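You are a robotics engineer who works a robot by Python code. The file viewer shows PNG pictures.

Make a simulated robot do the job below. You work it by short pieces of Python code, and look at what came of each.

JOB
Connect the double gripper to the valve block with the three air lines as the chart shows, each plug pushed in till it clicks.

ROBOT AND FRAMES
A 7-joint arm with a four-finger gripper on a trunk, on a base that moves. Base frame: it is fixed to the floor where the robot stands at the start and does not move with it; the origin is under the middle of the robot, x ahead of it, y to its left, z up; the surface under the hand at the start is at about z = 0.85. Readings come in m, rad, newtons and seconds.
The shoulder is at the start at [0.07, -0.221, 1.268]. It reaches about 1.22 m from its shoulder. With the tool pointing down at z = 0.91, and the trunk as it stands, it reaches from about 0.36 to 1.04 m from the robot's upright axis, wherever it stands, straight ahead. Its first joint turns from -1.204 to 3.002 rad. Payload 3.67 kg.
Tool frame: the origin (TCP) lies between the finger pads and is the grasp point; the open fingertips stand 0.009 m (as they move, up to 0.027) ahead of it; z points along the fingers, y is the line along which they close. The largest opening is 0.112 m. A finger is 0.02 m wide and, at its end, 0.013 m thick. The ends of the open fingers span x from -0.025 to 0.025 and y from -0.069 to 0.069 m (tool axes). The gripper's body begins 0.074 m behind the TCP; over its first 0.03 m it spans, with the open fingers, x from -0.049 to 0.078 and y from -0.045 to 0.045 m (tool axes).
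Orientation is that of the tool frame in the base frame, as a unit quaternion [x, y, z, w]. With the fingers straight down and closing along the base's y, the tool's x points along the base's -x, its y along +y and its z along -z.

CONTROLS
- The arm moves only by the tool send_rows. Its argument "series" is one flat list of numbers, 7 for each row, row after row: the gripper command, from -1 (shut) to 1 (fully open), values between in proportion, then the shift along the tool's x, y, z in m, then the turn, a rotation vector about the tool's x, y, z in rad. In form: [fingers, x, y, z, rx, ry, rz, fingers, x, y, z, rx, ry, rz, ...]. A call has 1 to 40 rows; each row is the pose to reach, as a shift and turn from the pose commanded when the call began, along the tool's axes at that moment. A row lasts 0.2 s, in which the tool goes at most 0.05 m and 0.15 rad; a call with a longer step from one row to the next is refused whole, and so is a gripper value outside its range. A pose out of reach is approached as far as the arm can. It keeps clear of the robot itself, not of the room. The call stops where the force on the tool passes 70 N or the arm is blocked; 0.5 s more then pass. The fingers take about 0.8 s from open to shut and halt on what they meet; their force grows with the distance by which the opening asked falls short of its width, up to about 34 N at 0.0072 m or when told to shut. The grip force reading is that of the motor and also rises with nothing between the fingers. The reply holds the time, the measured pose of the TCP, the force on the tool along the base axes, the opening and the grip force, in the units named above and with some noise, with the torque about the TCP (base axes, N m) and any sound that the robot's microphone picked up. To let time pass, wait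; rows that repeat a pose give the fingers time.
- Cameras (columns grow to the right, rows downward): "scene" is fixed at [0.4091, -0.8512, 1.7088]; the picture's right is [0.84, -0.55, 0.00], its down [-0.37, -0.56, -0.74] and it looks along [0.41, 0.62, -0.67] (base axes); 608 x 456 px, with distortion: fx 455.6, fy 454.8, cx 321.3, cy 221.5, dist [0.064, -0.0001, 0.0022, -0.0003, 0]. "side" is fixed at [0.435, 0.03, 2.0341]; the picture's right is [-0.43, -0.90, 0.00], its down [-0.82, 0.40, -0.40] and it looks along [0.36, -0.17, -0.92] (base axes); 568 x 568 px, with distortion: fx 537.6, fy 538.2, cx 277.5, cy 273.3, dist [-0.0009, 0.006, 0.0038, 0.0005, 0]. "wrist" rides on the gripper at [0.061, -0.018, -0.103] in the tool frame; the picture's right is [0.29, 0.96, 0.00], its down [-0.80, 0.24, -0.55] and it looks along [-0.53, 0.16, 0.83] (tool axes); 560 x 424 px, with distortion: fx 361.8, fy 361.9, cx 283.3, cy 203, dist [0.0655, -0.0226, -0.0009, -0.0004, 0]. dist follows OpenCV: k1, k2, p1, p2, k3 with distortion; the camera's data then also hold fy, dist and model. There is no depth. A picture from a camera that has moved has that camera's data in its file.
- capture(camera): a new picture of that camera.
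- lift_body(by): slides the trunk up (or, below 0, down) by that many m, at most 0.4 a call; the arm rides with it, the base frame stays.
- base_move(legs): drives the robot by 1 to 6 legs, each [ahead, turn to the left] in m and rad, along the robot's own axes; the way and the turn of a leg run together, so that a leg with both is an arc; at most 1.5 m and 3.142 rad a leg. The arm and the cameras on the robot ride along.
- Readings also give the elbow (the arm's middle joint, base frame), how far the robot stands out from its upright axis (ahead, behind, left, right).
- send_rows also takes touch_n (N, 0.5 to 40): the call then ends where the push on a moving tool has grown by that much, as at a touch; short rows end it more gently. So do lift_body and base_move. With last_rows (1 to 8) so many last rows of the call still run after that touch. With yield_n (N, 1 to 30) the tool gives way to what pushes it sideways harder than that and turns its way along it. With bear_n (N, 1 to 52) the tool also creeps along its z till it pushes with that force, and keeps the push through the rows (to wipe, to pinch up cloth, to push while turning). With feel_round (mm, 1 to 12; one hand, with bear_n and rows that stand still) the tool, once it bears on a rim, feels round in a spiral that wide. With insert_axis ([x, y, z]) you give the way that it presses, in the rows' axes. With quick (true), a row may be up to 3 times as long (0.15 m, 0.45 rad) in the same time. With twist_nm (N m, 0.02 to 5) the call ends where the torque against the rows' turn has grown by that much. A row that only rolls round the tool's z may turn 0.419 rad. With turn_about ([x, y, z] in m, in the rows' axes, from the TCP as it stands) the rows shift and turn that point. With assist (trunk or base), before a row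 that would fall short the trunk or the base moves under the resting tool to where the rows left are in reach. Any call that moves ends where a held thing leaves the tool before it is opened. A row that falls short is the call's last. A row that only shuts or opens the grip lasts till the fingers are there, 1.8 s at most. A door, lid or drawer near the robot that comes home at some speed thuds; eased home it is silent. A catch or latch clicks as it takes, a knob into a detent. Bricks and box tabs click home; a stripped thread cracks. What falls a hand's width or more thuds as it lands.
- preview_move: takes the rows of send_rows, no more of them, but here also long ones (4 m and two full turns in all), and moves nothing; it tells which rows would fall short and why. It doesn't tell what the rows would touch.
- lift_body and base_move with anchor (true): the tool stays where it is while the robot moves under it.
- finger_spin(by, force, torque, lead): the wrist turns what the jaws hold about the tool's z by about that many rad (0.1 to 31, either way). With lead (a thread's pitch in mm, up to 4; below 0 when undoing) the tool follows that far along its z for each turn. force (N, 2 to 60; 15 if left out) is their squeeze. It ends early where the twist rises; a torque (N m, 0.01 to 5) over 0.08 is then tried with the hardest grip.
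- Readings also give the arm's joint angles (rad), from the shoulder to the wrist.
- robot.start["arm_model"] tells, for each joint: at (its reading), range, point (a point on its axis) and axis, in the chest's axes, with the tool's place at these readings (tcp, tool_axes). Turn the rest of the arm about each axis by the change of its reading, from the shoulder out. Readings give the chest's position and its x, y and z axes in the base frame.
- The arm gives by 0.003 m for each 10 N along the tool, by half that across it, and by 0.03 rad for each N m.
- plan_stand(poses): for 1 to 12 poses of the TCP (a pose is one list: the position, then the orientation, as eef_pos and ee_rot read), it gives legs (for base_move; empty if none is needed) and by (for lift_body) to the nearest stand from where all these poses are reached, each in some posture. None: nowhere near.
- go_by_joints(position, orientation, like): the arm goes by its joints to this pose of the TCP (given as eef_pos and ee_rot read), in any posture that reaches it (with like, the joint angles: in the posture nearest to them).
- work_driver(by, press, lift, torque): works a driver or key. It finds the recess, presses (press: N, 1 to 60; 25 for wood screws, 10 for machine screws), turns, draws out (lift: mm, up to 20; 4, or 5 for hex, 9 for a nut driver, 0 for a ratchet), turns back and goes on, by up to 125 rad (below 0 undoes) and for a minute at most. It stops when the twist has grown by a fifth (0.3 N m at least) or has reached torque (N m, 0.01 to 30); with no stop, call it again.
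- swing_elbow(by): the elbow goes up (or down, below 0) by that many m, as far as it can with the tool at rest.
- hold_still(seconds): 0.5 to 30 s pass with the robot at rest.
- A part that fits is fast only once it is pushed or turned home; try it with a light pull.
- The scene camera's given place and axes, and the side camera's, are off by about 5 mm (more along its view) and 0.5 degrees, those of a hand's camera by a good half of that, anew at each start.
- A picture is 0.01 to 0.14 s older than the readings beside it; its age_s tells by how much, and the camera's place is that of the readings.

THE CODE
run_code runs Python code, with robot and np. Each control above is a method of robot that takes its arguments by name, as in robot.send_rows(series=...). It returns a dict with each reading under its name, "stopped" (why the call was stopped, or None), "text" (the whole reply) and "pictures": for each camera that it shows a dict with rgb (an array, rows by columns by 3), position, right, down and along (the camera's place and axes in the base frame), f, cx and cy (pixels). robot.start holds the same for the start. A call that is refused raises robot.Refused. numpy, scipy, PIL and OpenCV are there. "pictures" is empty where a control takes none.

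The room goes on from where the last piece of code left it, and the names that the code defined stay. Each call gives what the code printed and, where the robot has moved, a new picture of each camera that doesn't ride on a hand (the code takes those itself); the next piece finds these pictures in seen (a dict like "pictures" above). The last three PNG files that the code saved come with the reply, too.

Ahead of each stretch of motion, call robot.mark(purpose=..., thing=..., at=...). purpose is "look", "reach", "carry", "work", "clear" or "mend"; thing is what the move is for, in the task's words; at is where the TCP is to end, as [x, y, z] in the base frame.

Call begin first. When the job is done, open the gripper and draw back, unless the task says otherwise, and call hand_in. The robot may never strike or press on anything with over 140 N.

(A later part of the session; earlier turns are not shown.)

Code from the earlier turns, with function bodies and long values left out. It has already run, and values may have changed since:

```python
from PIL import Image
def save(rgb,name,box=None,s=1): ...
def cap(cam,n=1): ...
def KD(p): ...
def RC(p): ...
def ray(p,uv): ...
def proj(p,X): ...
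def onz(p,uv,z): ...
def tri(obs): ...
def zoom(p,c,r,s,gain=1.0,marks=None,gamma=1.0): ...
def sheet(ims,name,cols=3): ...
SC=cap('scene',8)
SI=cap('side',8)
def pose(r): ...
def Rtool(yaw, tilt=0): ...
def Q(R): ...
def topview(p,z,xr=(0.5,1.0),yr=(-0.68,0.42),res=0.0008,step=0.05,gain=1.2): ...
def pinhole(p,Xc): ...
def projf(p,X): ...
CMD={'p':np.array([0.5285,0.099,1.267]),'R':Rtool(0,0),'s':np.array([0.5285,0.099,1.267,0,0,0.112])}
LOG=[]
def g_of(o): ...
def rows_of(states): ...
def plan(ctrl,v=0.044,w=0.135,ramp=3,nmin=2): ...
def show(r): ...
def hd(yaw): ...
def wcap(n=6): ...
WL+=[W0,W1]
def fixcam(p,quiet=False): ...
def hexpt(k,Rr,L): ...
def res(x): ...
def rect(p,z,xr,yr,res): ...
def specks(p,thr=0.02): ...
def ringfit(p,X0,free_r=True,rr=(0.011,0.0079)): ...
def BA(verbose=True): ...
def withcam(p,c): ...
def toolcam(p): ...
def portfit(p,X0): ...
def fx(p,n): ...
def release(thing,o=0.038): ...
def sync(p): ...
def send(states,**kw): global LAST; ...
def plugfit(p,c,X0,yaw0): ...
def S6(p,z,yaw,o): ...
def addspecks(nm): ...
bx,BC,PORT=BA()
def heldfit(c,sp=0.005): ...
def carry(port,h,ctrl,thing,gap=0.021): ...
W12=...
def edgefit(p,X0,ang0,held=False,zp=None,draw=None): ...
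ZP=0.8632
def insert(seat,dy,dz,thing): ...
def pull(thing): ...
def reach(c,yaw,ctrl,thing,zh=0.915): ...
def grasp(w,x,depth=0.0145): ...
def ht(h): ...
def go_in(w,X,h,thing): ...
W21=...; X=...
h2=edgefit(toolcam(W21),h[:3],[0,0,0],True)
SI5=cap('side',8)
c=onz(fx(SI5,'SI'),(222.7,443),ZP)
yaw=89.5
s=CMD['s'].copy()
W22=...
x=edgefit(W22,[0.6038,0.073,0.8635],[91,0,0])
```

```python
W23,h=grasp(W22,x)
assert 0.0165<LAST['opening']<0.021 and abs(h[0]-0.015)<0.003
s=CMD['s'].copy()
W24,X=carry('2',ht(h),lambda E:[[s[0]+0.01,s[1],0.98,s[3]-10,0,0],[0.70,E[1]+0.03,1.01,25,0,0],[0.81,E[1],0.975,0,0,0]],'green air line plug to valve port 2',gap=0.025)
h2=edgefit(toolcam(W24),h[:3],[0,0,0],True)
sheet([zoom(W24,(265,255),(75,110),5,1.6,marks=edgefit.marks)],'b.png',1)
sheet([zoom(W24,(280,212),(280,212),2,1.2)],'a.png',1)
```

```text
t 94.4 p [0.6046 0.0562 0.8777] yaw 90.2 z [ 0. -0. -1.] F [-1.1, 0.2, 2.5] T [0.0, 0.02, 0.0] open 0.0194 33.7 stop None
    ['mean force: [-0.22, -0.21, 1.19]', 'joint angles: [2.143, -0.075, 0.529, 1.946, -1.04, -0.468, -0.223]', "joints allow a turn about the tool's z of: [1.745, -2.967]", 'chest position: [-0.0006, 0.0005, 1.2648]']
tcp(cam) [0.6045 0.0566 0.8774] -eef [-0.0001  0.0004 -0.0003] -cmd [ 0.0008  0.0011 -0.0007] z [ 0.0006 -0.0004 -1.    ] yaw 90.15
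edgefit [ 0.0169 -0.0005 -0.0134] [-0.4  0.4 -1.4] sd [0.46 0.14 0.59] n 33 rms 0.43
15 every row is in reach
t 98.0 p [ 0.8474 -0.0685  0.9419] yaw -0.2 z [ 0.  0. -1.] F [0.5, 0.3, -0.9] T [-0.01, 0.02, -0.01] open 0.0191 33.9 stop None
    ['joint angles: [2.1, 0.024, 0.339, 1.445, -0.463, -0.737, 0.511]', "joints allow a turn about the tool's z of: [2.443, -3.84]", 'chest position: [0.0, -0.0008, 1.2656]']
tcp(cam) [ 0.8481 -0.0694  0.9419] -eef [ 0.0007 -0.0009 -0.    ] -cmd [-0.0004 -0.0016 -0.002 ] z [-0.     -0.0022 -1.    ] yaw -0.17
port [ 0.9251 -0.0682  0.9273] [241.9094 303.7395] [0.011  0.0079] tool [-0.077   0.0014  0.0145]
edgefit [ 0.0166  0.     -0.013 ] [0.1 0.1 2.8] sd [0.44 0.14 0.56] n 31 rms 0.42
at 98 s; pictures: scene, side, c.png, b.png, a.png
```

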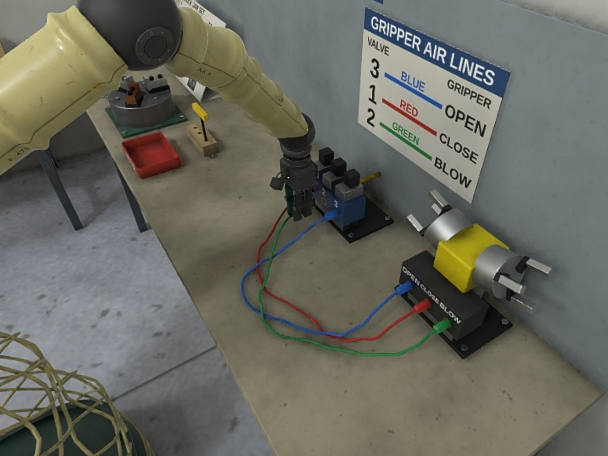

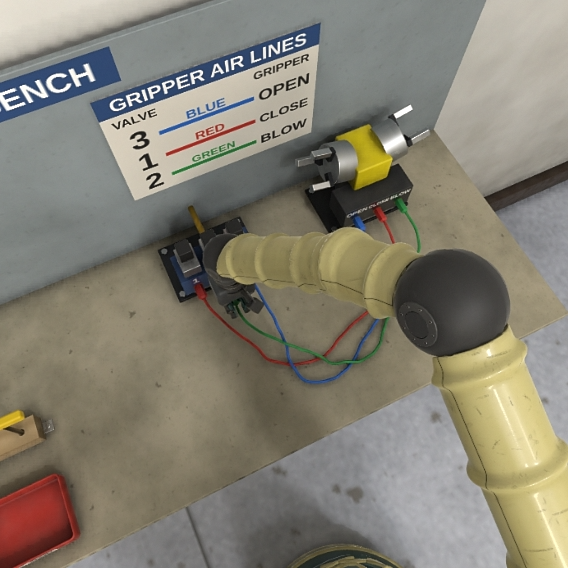

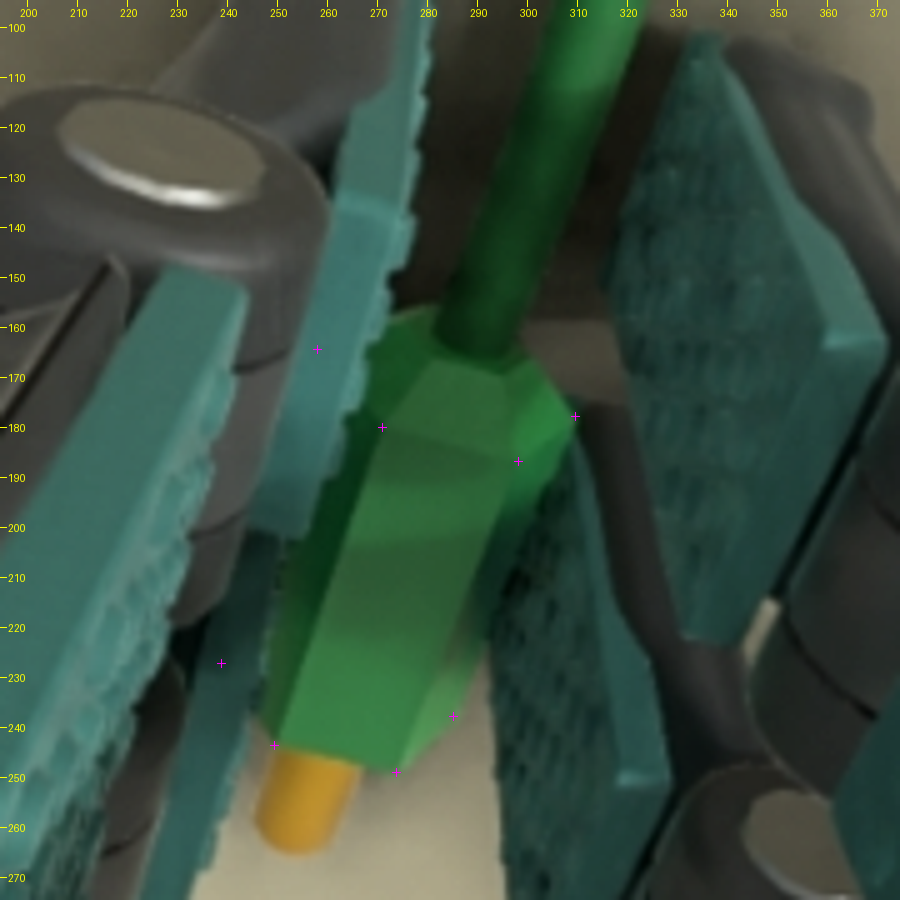

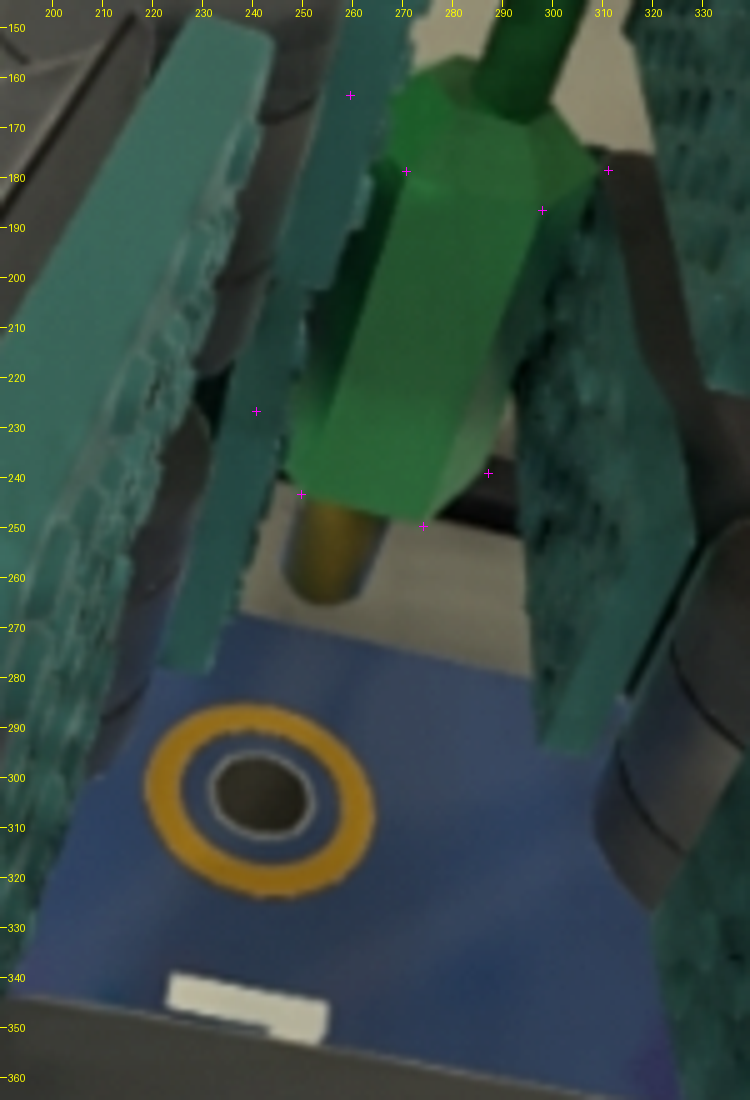

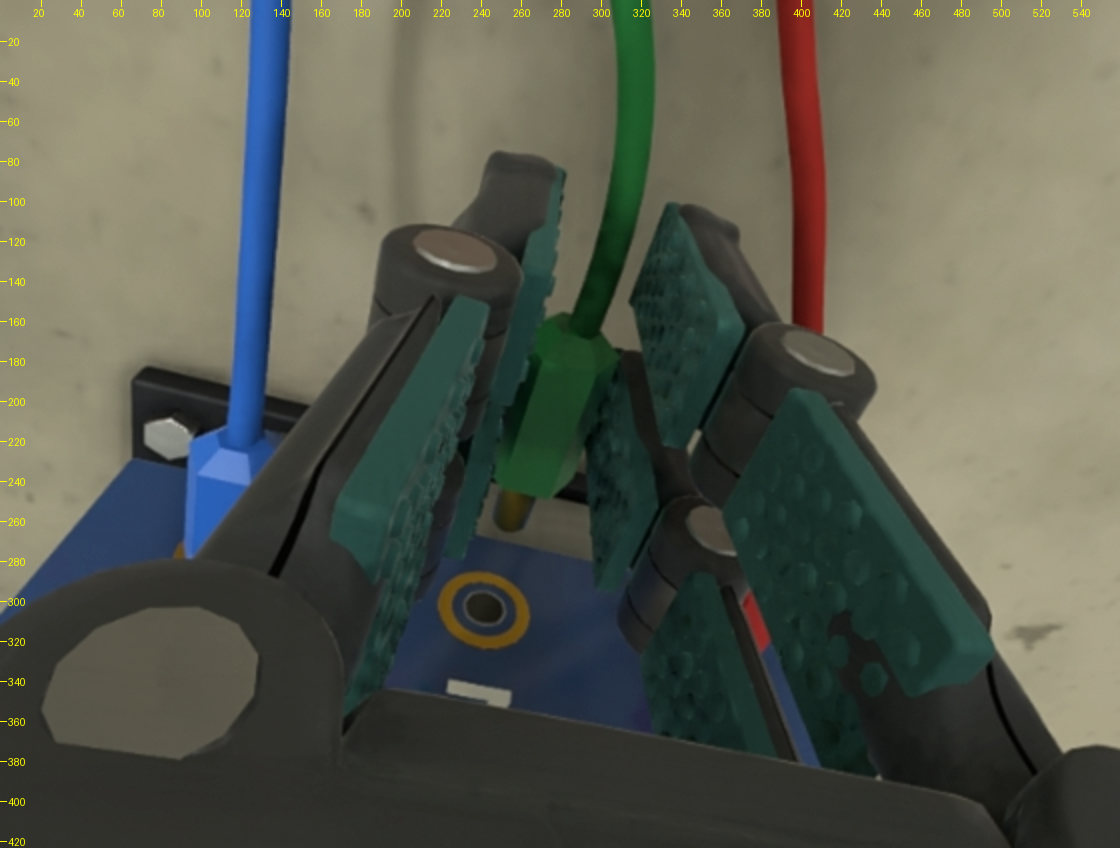

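```python
ok=go_in(W24,X+[-0.0008,-0.0001,0.0008],(h+h2)/2,'green plug in valve port 2')
```

```text
seat,dy,dz [0.0435 0.0014 0.001 ]
t 100.4 p [ 0.8774 -0.0692  0.9438] yaw -0.2 z [ 0.002 -0.002 -1.   ] F [-0.1, -1.4, 1.0] T [-0.04, -0.02, -0.16] open 0.0191 34.2 stop stopped in row 10: the force on the tool changed by as much as was asked; the commanded pose now lies on the row's line, as far along as the tool got
    ['joint angles: [2.059, 0.017, 0.344, 1.347, -0.45, -0.789, 0.482]', "joints allow a turn about the tool's z of: [2.618, -3.84]", 'chest position: [0.0003, -0.0012, 1.2655]', "stopped in row 10: the force on the tool changed by as much as was asked; the commanded pose now lies on the row's line, as far along as the tool got"]
False
tcp(cam) [ 0.8769 -0.0686  0.9428] -eef [-0.0005  0.0006 -0.001 ] -cmd [-0.0005 -0.0022 -0.0021] z [-0.0005 -0.0054 -1.    ] yaw -0.33
at 100 s; pictures: scene, side, b.png
```

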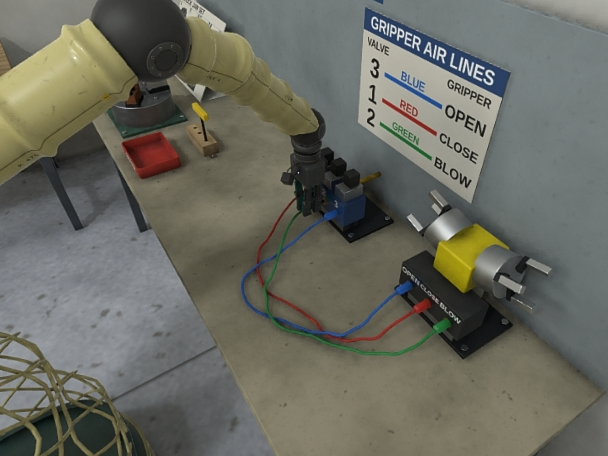

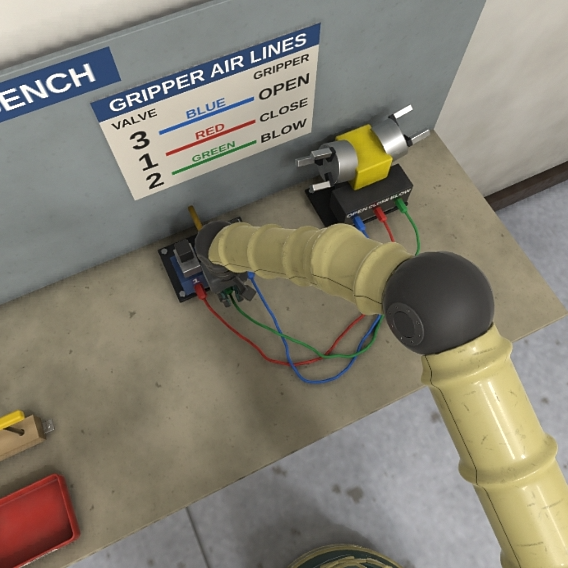

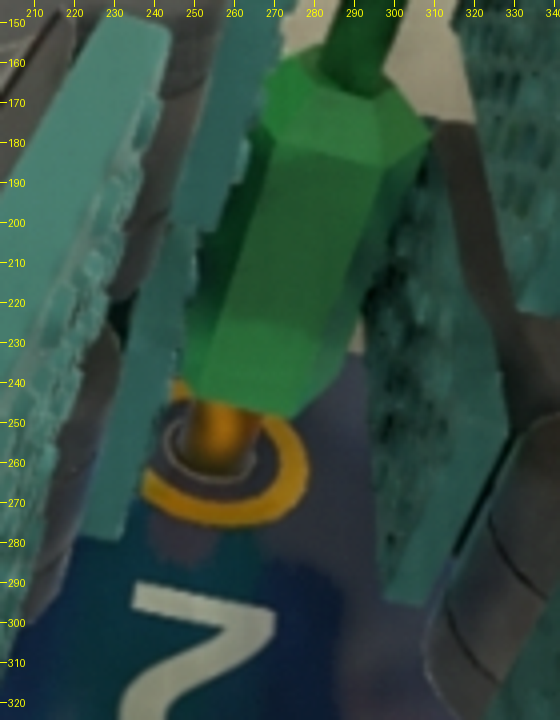

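```python
w=WL[-1]
h3=edgefit(toolcam(w),h[:3],[0,0,0],True)
sheet([zoom(w,(256,255),(30,30),10,2.0),zoom(W24,(256,255),(30,30),10,2.0),zoom(W23,(256,255),(30,30),10,1.3),zoom(W12,(256,255),(30,30),10,2)],'b.png',2)
for z in(0.013,0.0145,0.016): print(onz(toolcam(w),(253.7,257),-z),onz(toolcam(w),(255,256.5),-z))
```

```text
edgefit [ 0.0172 -0.0004 -0.0136] [ 0.1 -0.2 -0.8] sd [0.47 0.14 0.62] n 33 rms 0.46
[ 0.0454 -0.0008 -0.013 ] [ 0.0449 -0.0003 -0.013 ]
[ 0.0467 -0.0006 -0.0145] [ 0.0463 -0.0001 -0.0145]
[ 0.0481 -0.0003 -0.016 ] [ 0.0476  0.0002 -0.016 ]
at 100 s; pictures: b.png
```

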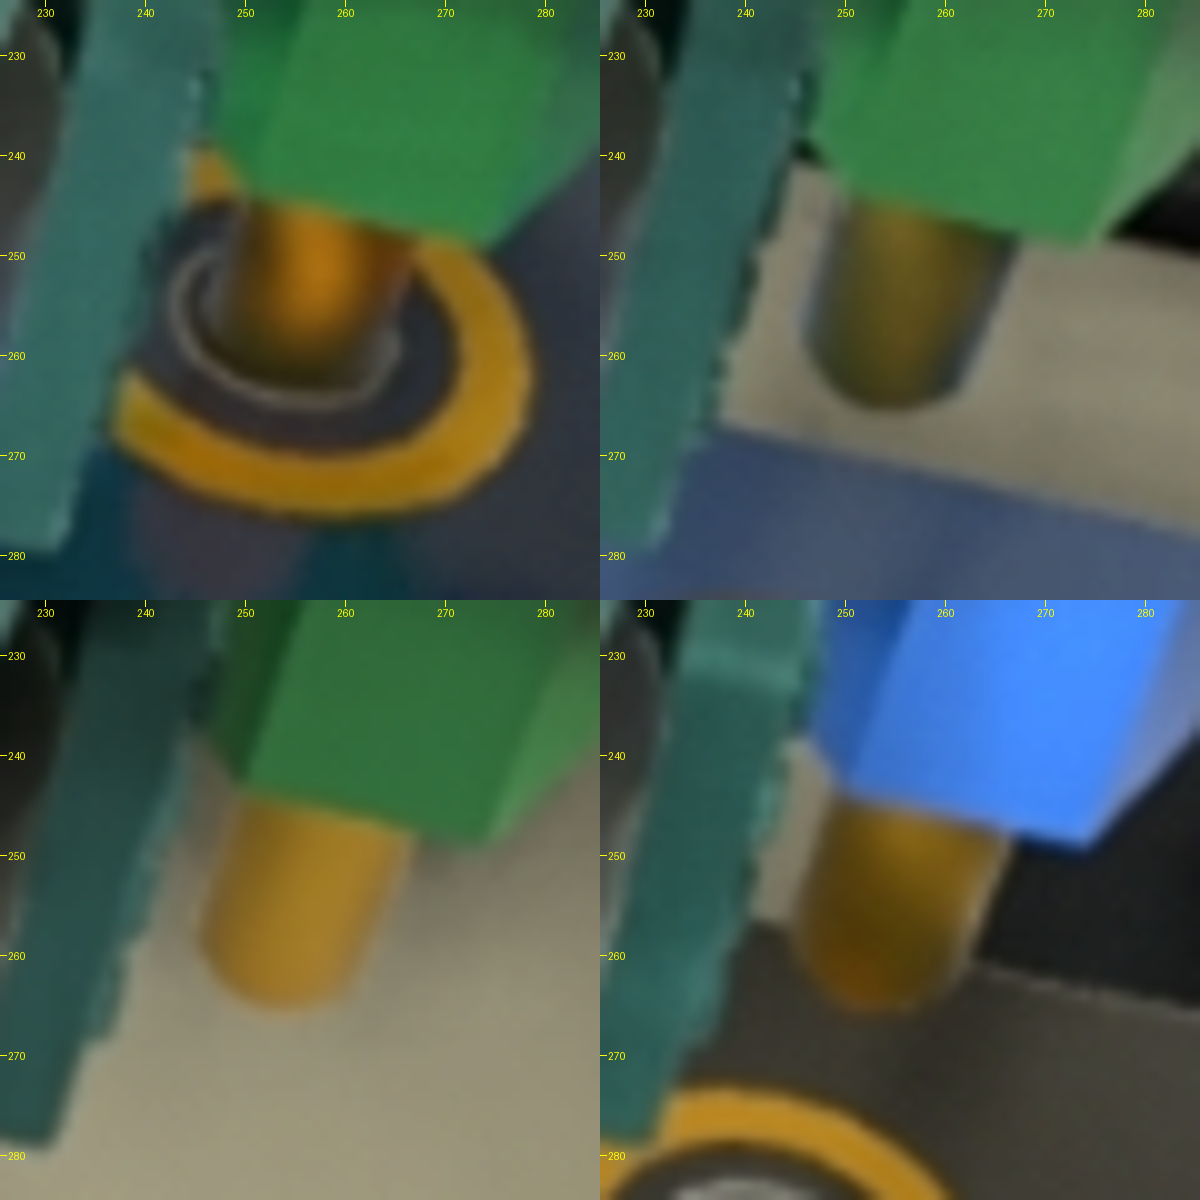

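```python
s=CMD['s'].copy();thing='green plug in valve port 2';seat=0.0145
robot.mark(purpose='work',thing='push '+thing,at=[float(s[0]+seat),float(s[1]-0.0012),float(s[2])])
r=send([s+np.r_[d,-0.0012,0,0,0,0] for d in(0.001,0.0025,0.004,0.0058)],touch_n=9)
if not r['stopped'] and r['contact_force'][0]>-9:
    r=send([s+np.r_[d,-0.0012,0,0,0,0] for d in np.linspace(0.0058,seat+0.008,10)[1:]],touch_n=30)
    if 'heard' in r['text']: print(pull(thing))
w=wcap();sheet([zoom(w,(272,235),(70,90),4,1.8)],'b.png',1)
sheet([zoom(w,(280,212),(280,212),2,1.4)],'a.png',1)
```

```text
t 101.6 p [ 0.8818 -0.0688  0.9431] yaw -0.0 z [-0.004 -0.002 -1.   ] F [-4.9, -1.3, -2.1] T [-0.01, 0.1, -0.01] open 0.0191 33.9 stop None
    ['joint angles: [2.051, 0.021, 0.347, 1.33, -0.447, -0.805, 0.471]', "joints allow a turn about the tool's z of: [2.618, -3.84]", 'chest position: [0.0, -0.0011, 1.2655]']
t 103.8 p [ 0.891  -0.0679  0.9437] yaw -0.1 z [-0.012  -0.004  -0.9999] F [-25.7, -5.2, 4.1] T [-0.08, 0.27, -0.15] open 0.0191 33.9 stop None
    ['joint angles: [2.028, 0.016, 0.349, 1.278, -0.438, -0.843, 0.457]', "joints allow a turn about the tool's z of: [2.793, -3.84]", 'chest position: [-0.003, -0.0001, 1.2647]', 'heard: snap']
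t 104.7 p [ 0.8915 -0.0681  0.9444] yaw -0.2 z [ 0.006 -0.004 -1.   ] F [9.9, -3.8, -3.8] T [-0.08, -0.03, -0.13] open 0.0191 33.7 stop None
    ['joint angles: [2.046, 0.014, 0.342, 1.309, -0.443, -0.806, 0.469]', "joints allow a turn about the tool's z of: [2.618, -3.84]", 'chest position: [0.0008, -0.0005, 1.2662]']
True
tcp(cam) [ 0.8913 -0.0681  0.9431] -eef [-0.0002  0.     -0.0013] -cmd [ 0.0048 -0.0005 -0.0018] z [ 0.0042 -0.0045 -1.    ] yaw -0.38
at 105 s; pictures: scene, side, b.png, a.png
```

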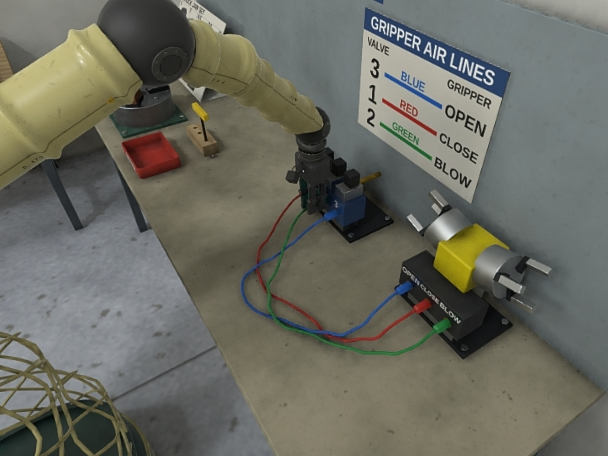

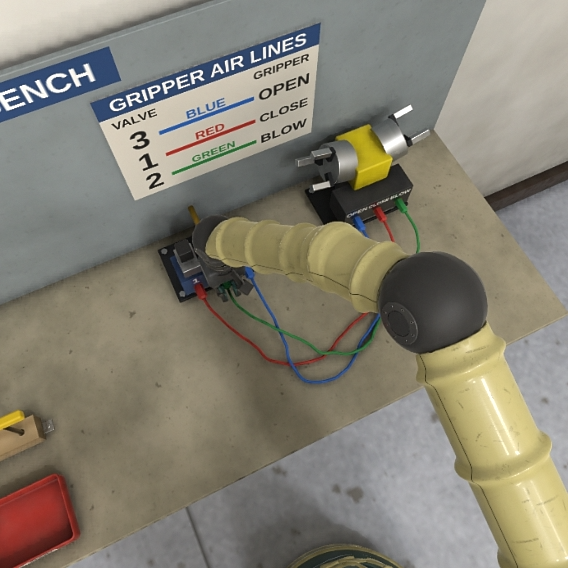

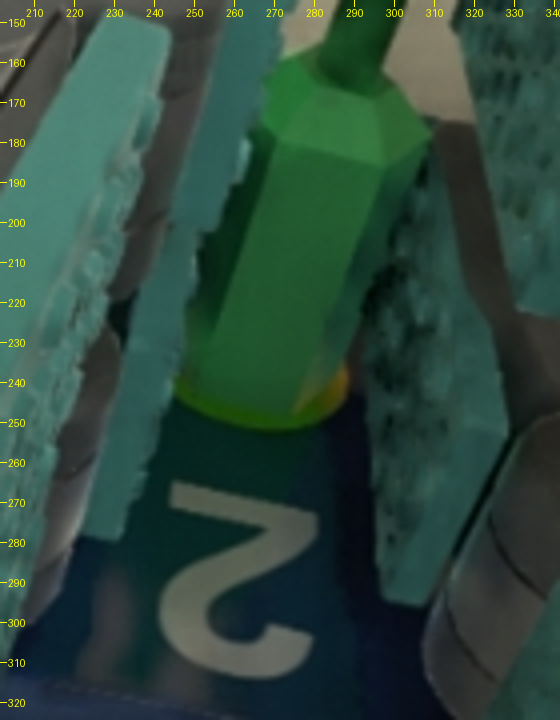

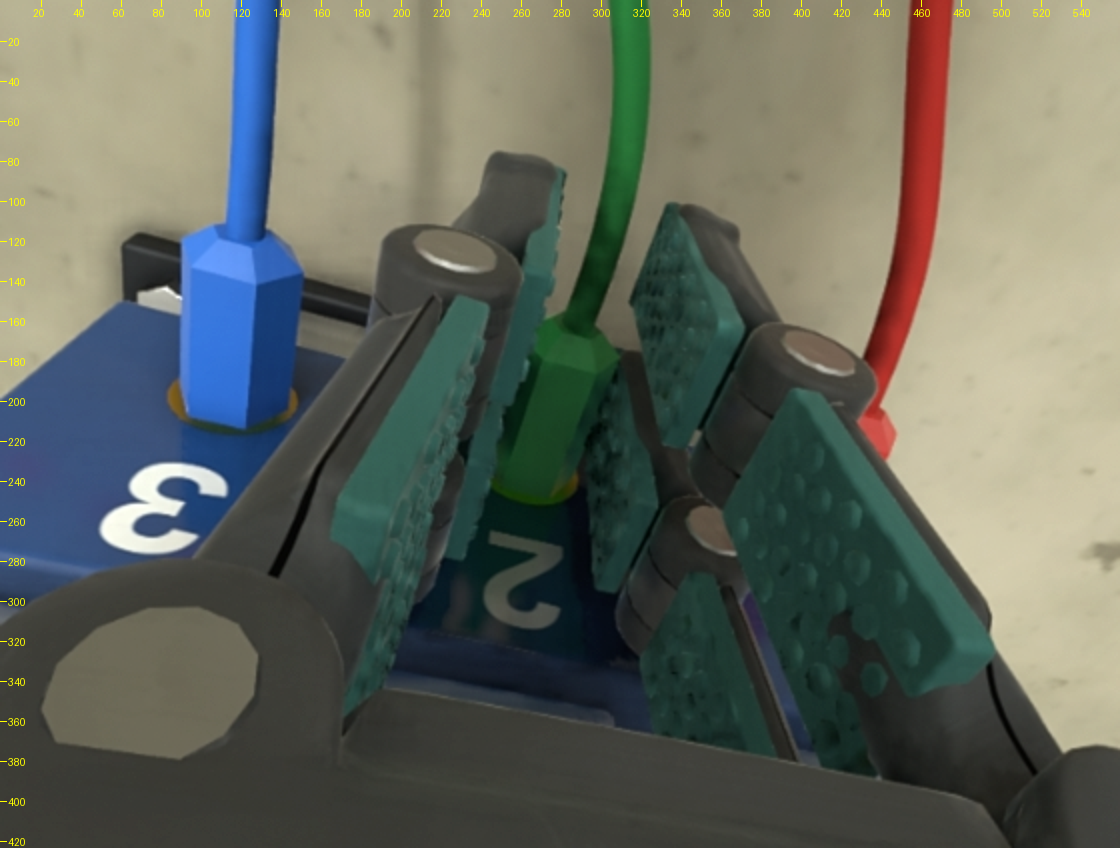

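```python
s=CMD['s'].copy()
robot.mark(purpose='clear',thing='green plug in valve port 2',at=[0.66,float(s[1]),1.17])
a=s.copy();a[0]+=0.001;a[5]=0.036
CMD['s']=a.copy();st=plan([[0.875,s[1],1.07,0,0,0.036],[0.66,s[1],1.17,0,0,0.036]]);CMD['s']=s
for q in st: q[5]=np.interp(q[2],[1.0,1.12],[0.036,0.112])
r=send([a,a,a]+list(st))
w=wcap();SIe=cap('side',8);SCe=cap('scene',8)
sheet([zoom(w,(280,212),(280,212),2,1.3)],'a.png',1)
rear=[PORT[k]+[-0.03,0,0] for k in '123OCB']+[PORT[k] for k in '123OCB']
sheet([zoom(SCe,(355,270),(130,105),5,1.3,marks=projf(fx(SCe,'SC'),rear))],'b.png',1)
sheet([Image.fromarray(np.clip(np.abs(SCe['rgb'].astype(int)-SC['rgb'])*3,0,255).astype(np.uint8)),Image.fromarray(np.clip(np.abs(SIe['rgb'].astype(int)-SI['rgb'])*3,0,255).astype(np.uint8))],'c.png',2)
print([[l for l in q['text'].split('\n') if 'heard' in l] for q in LOG if 'heard' in q['text']])
```

```text
t 109.0 p [ 0.6572 -0.067   1.1693] yaw -0.1 z [-0.002  0.002 -1.   ] F [-0.6, 0.0, -0.7] T [0.02, -0.01, 0.0] open 0.1117 0.2 stop None
    ['joint angles: [2.641, 0.099, 0.403, 1.955, -0.387, -0.791, 0.599]', "joints allow a turn about the tool's z of: [1.571, -4.189]", 'chest position: [-0.0004, -0.001, 1.2655]']
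tcp(cam) [ 0.6583 -0.0673  1.1695] -eef [ 0.0011 -0.0003  0.0002] -cmd [-0.0017  0.0003 -0.0005] z [-0.0034 -0.0015 -1.    ] yaw -0.20
[['heard: snap'], ['heard: snap'], ['heard: snap'], ['heard: snap'], ['heard: snap'], ['heard: snap']]
at 109 s; pictures: scene, side, a.png, b.png, c.png
```

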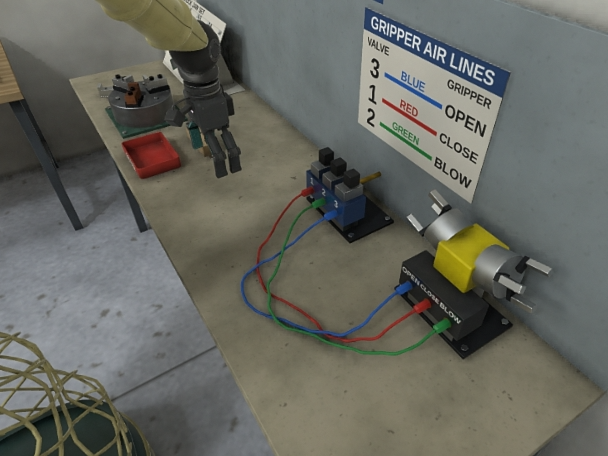

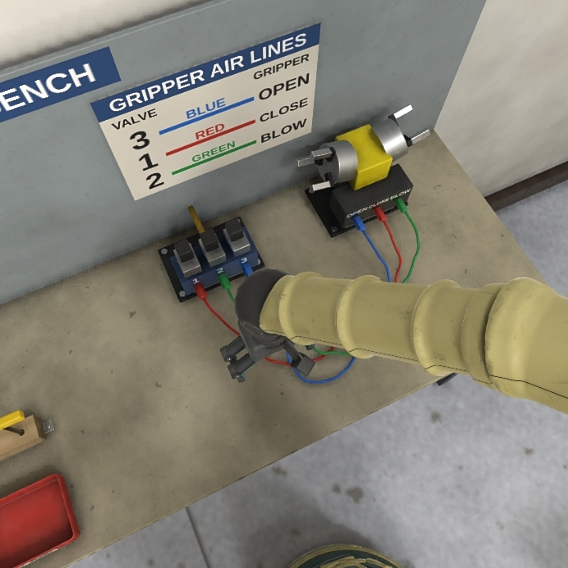

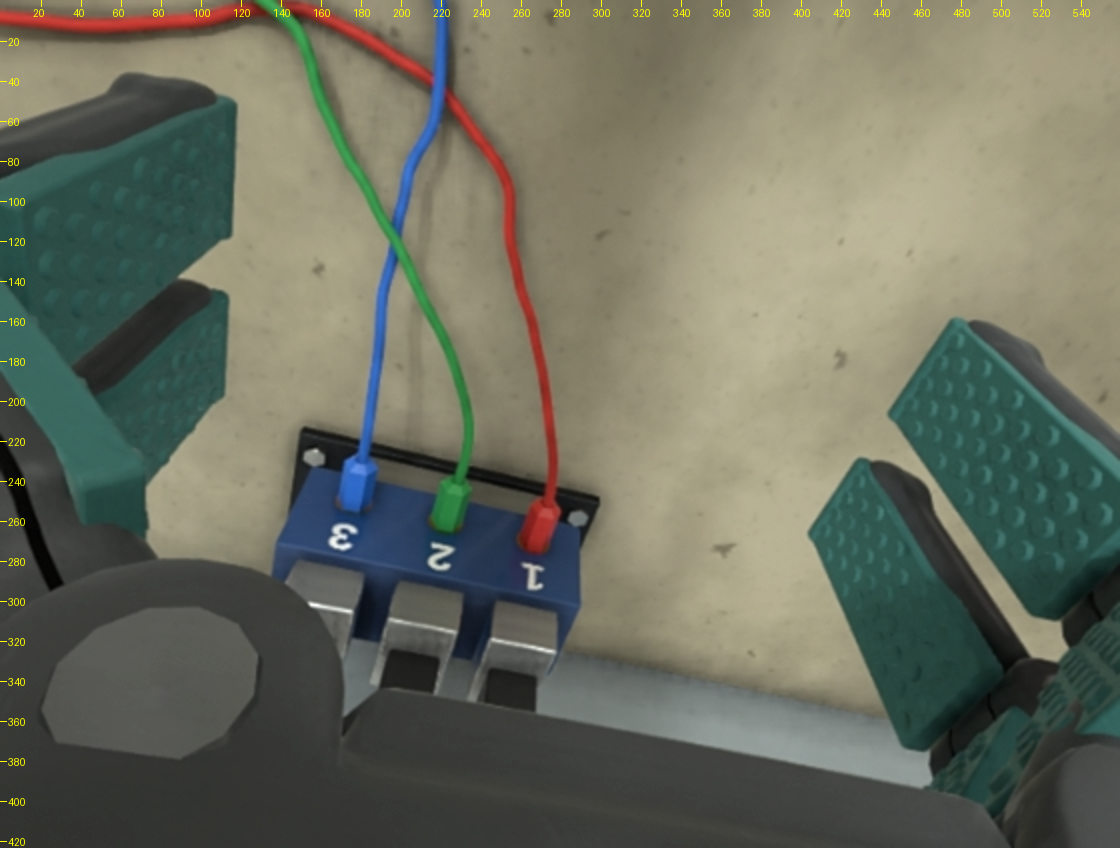

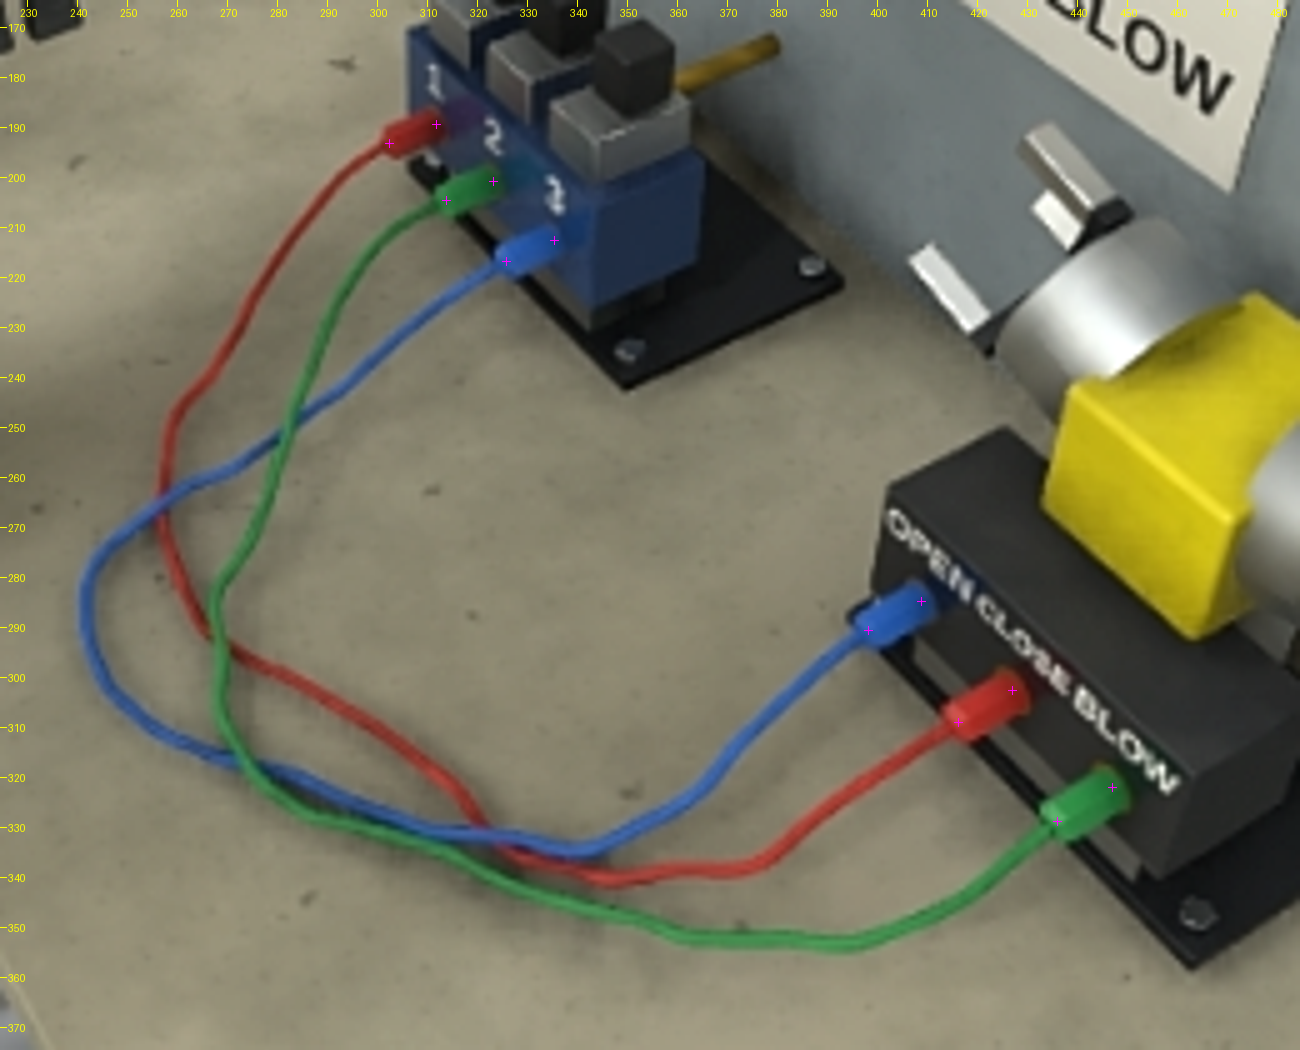

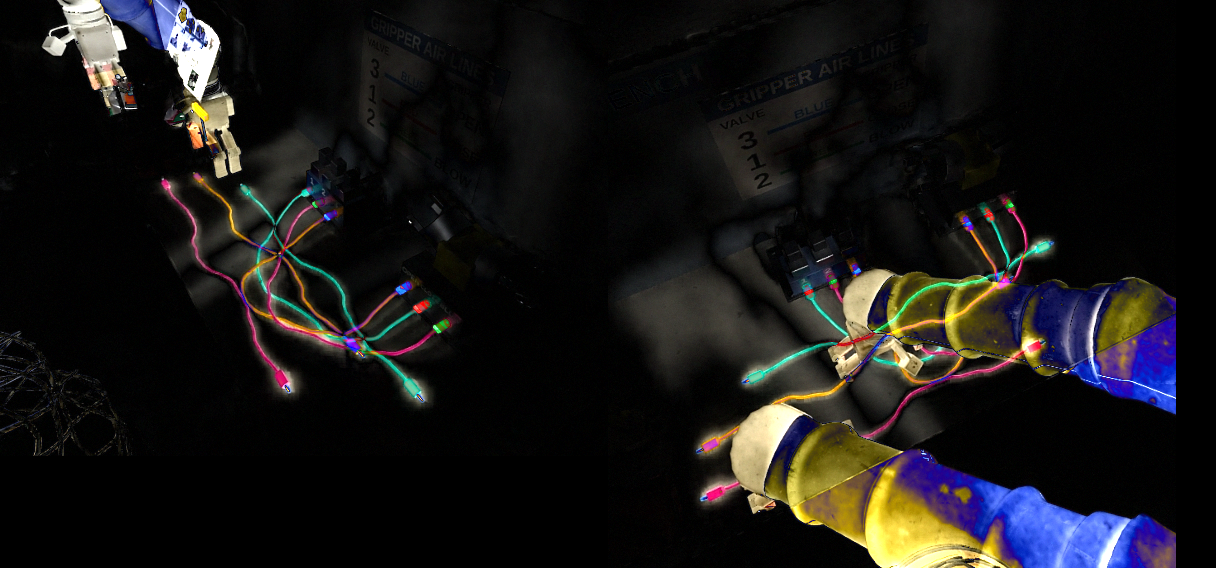

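Request:
hand_in()

```text
Handed in.
```

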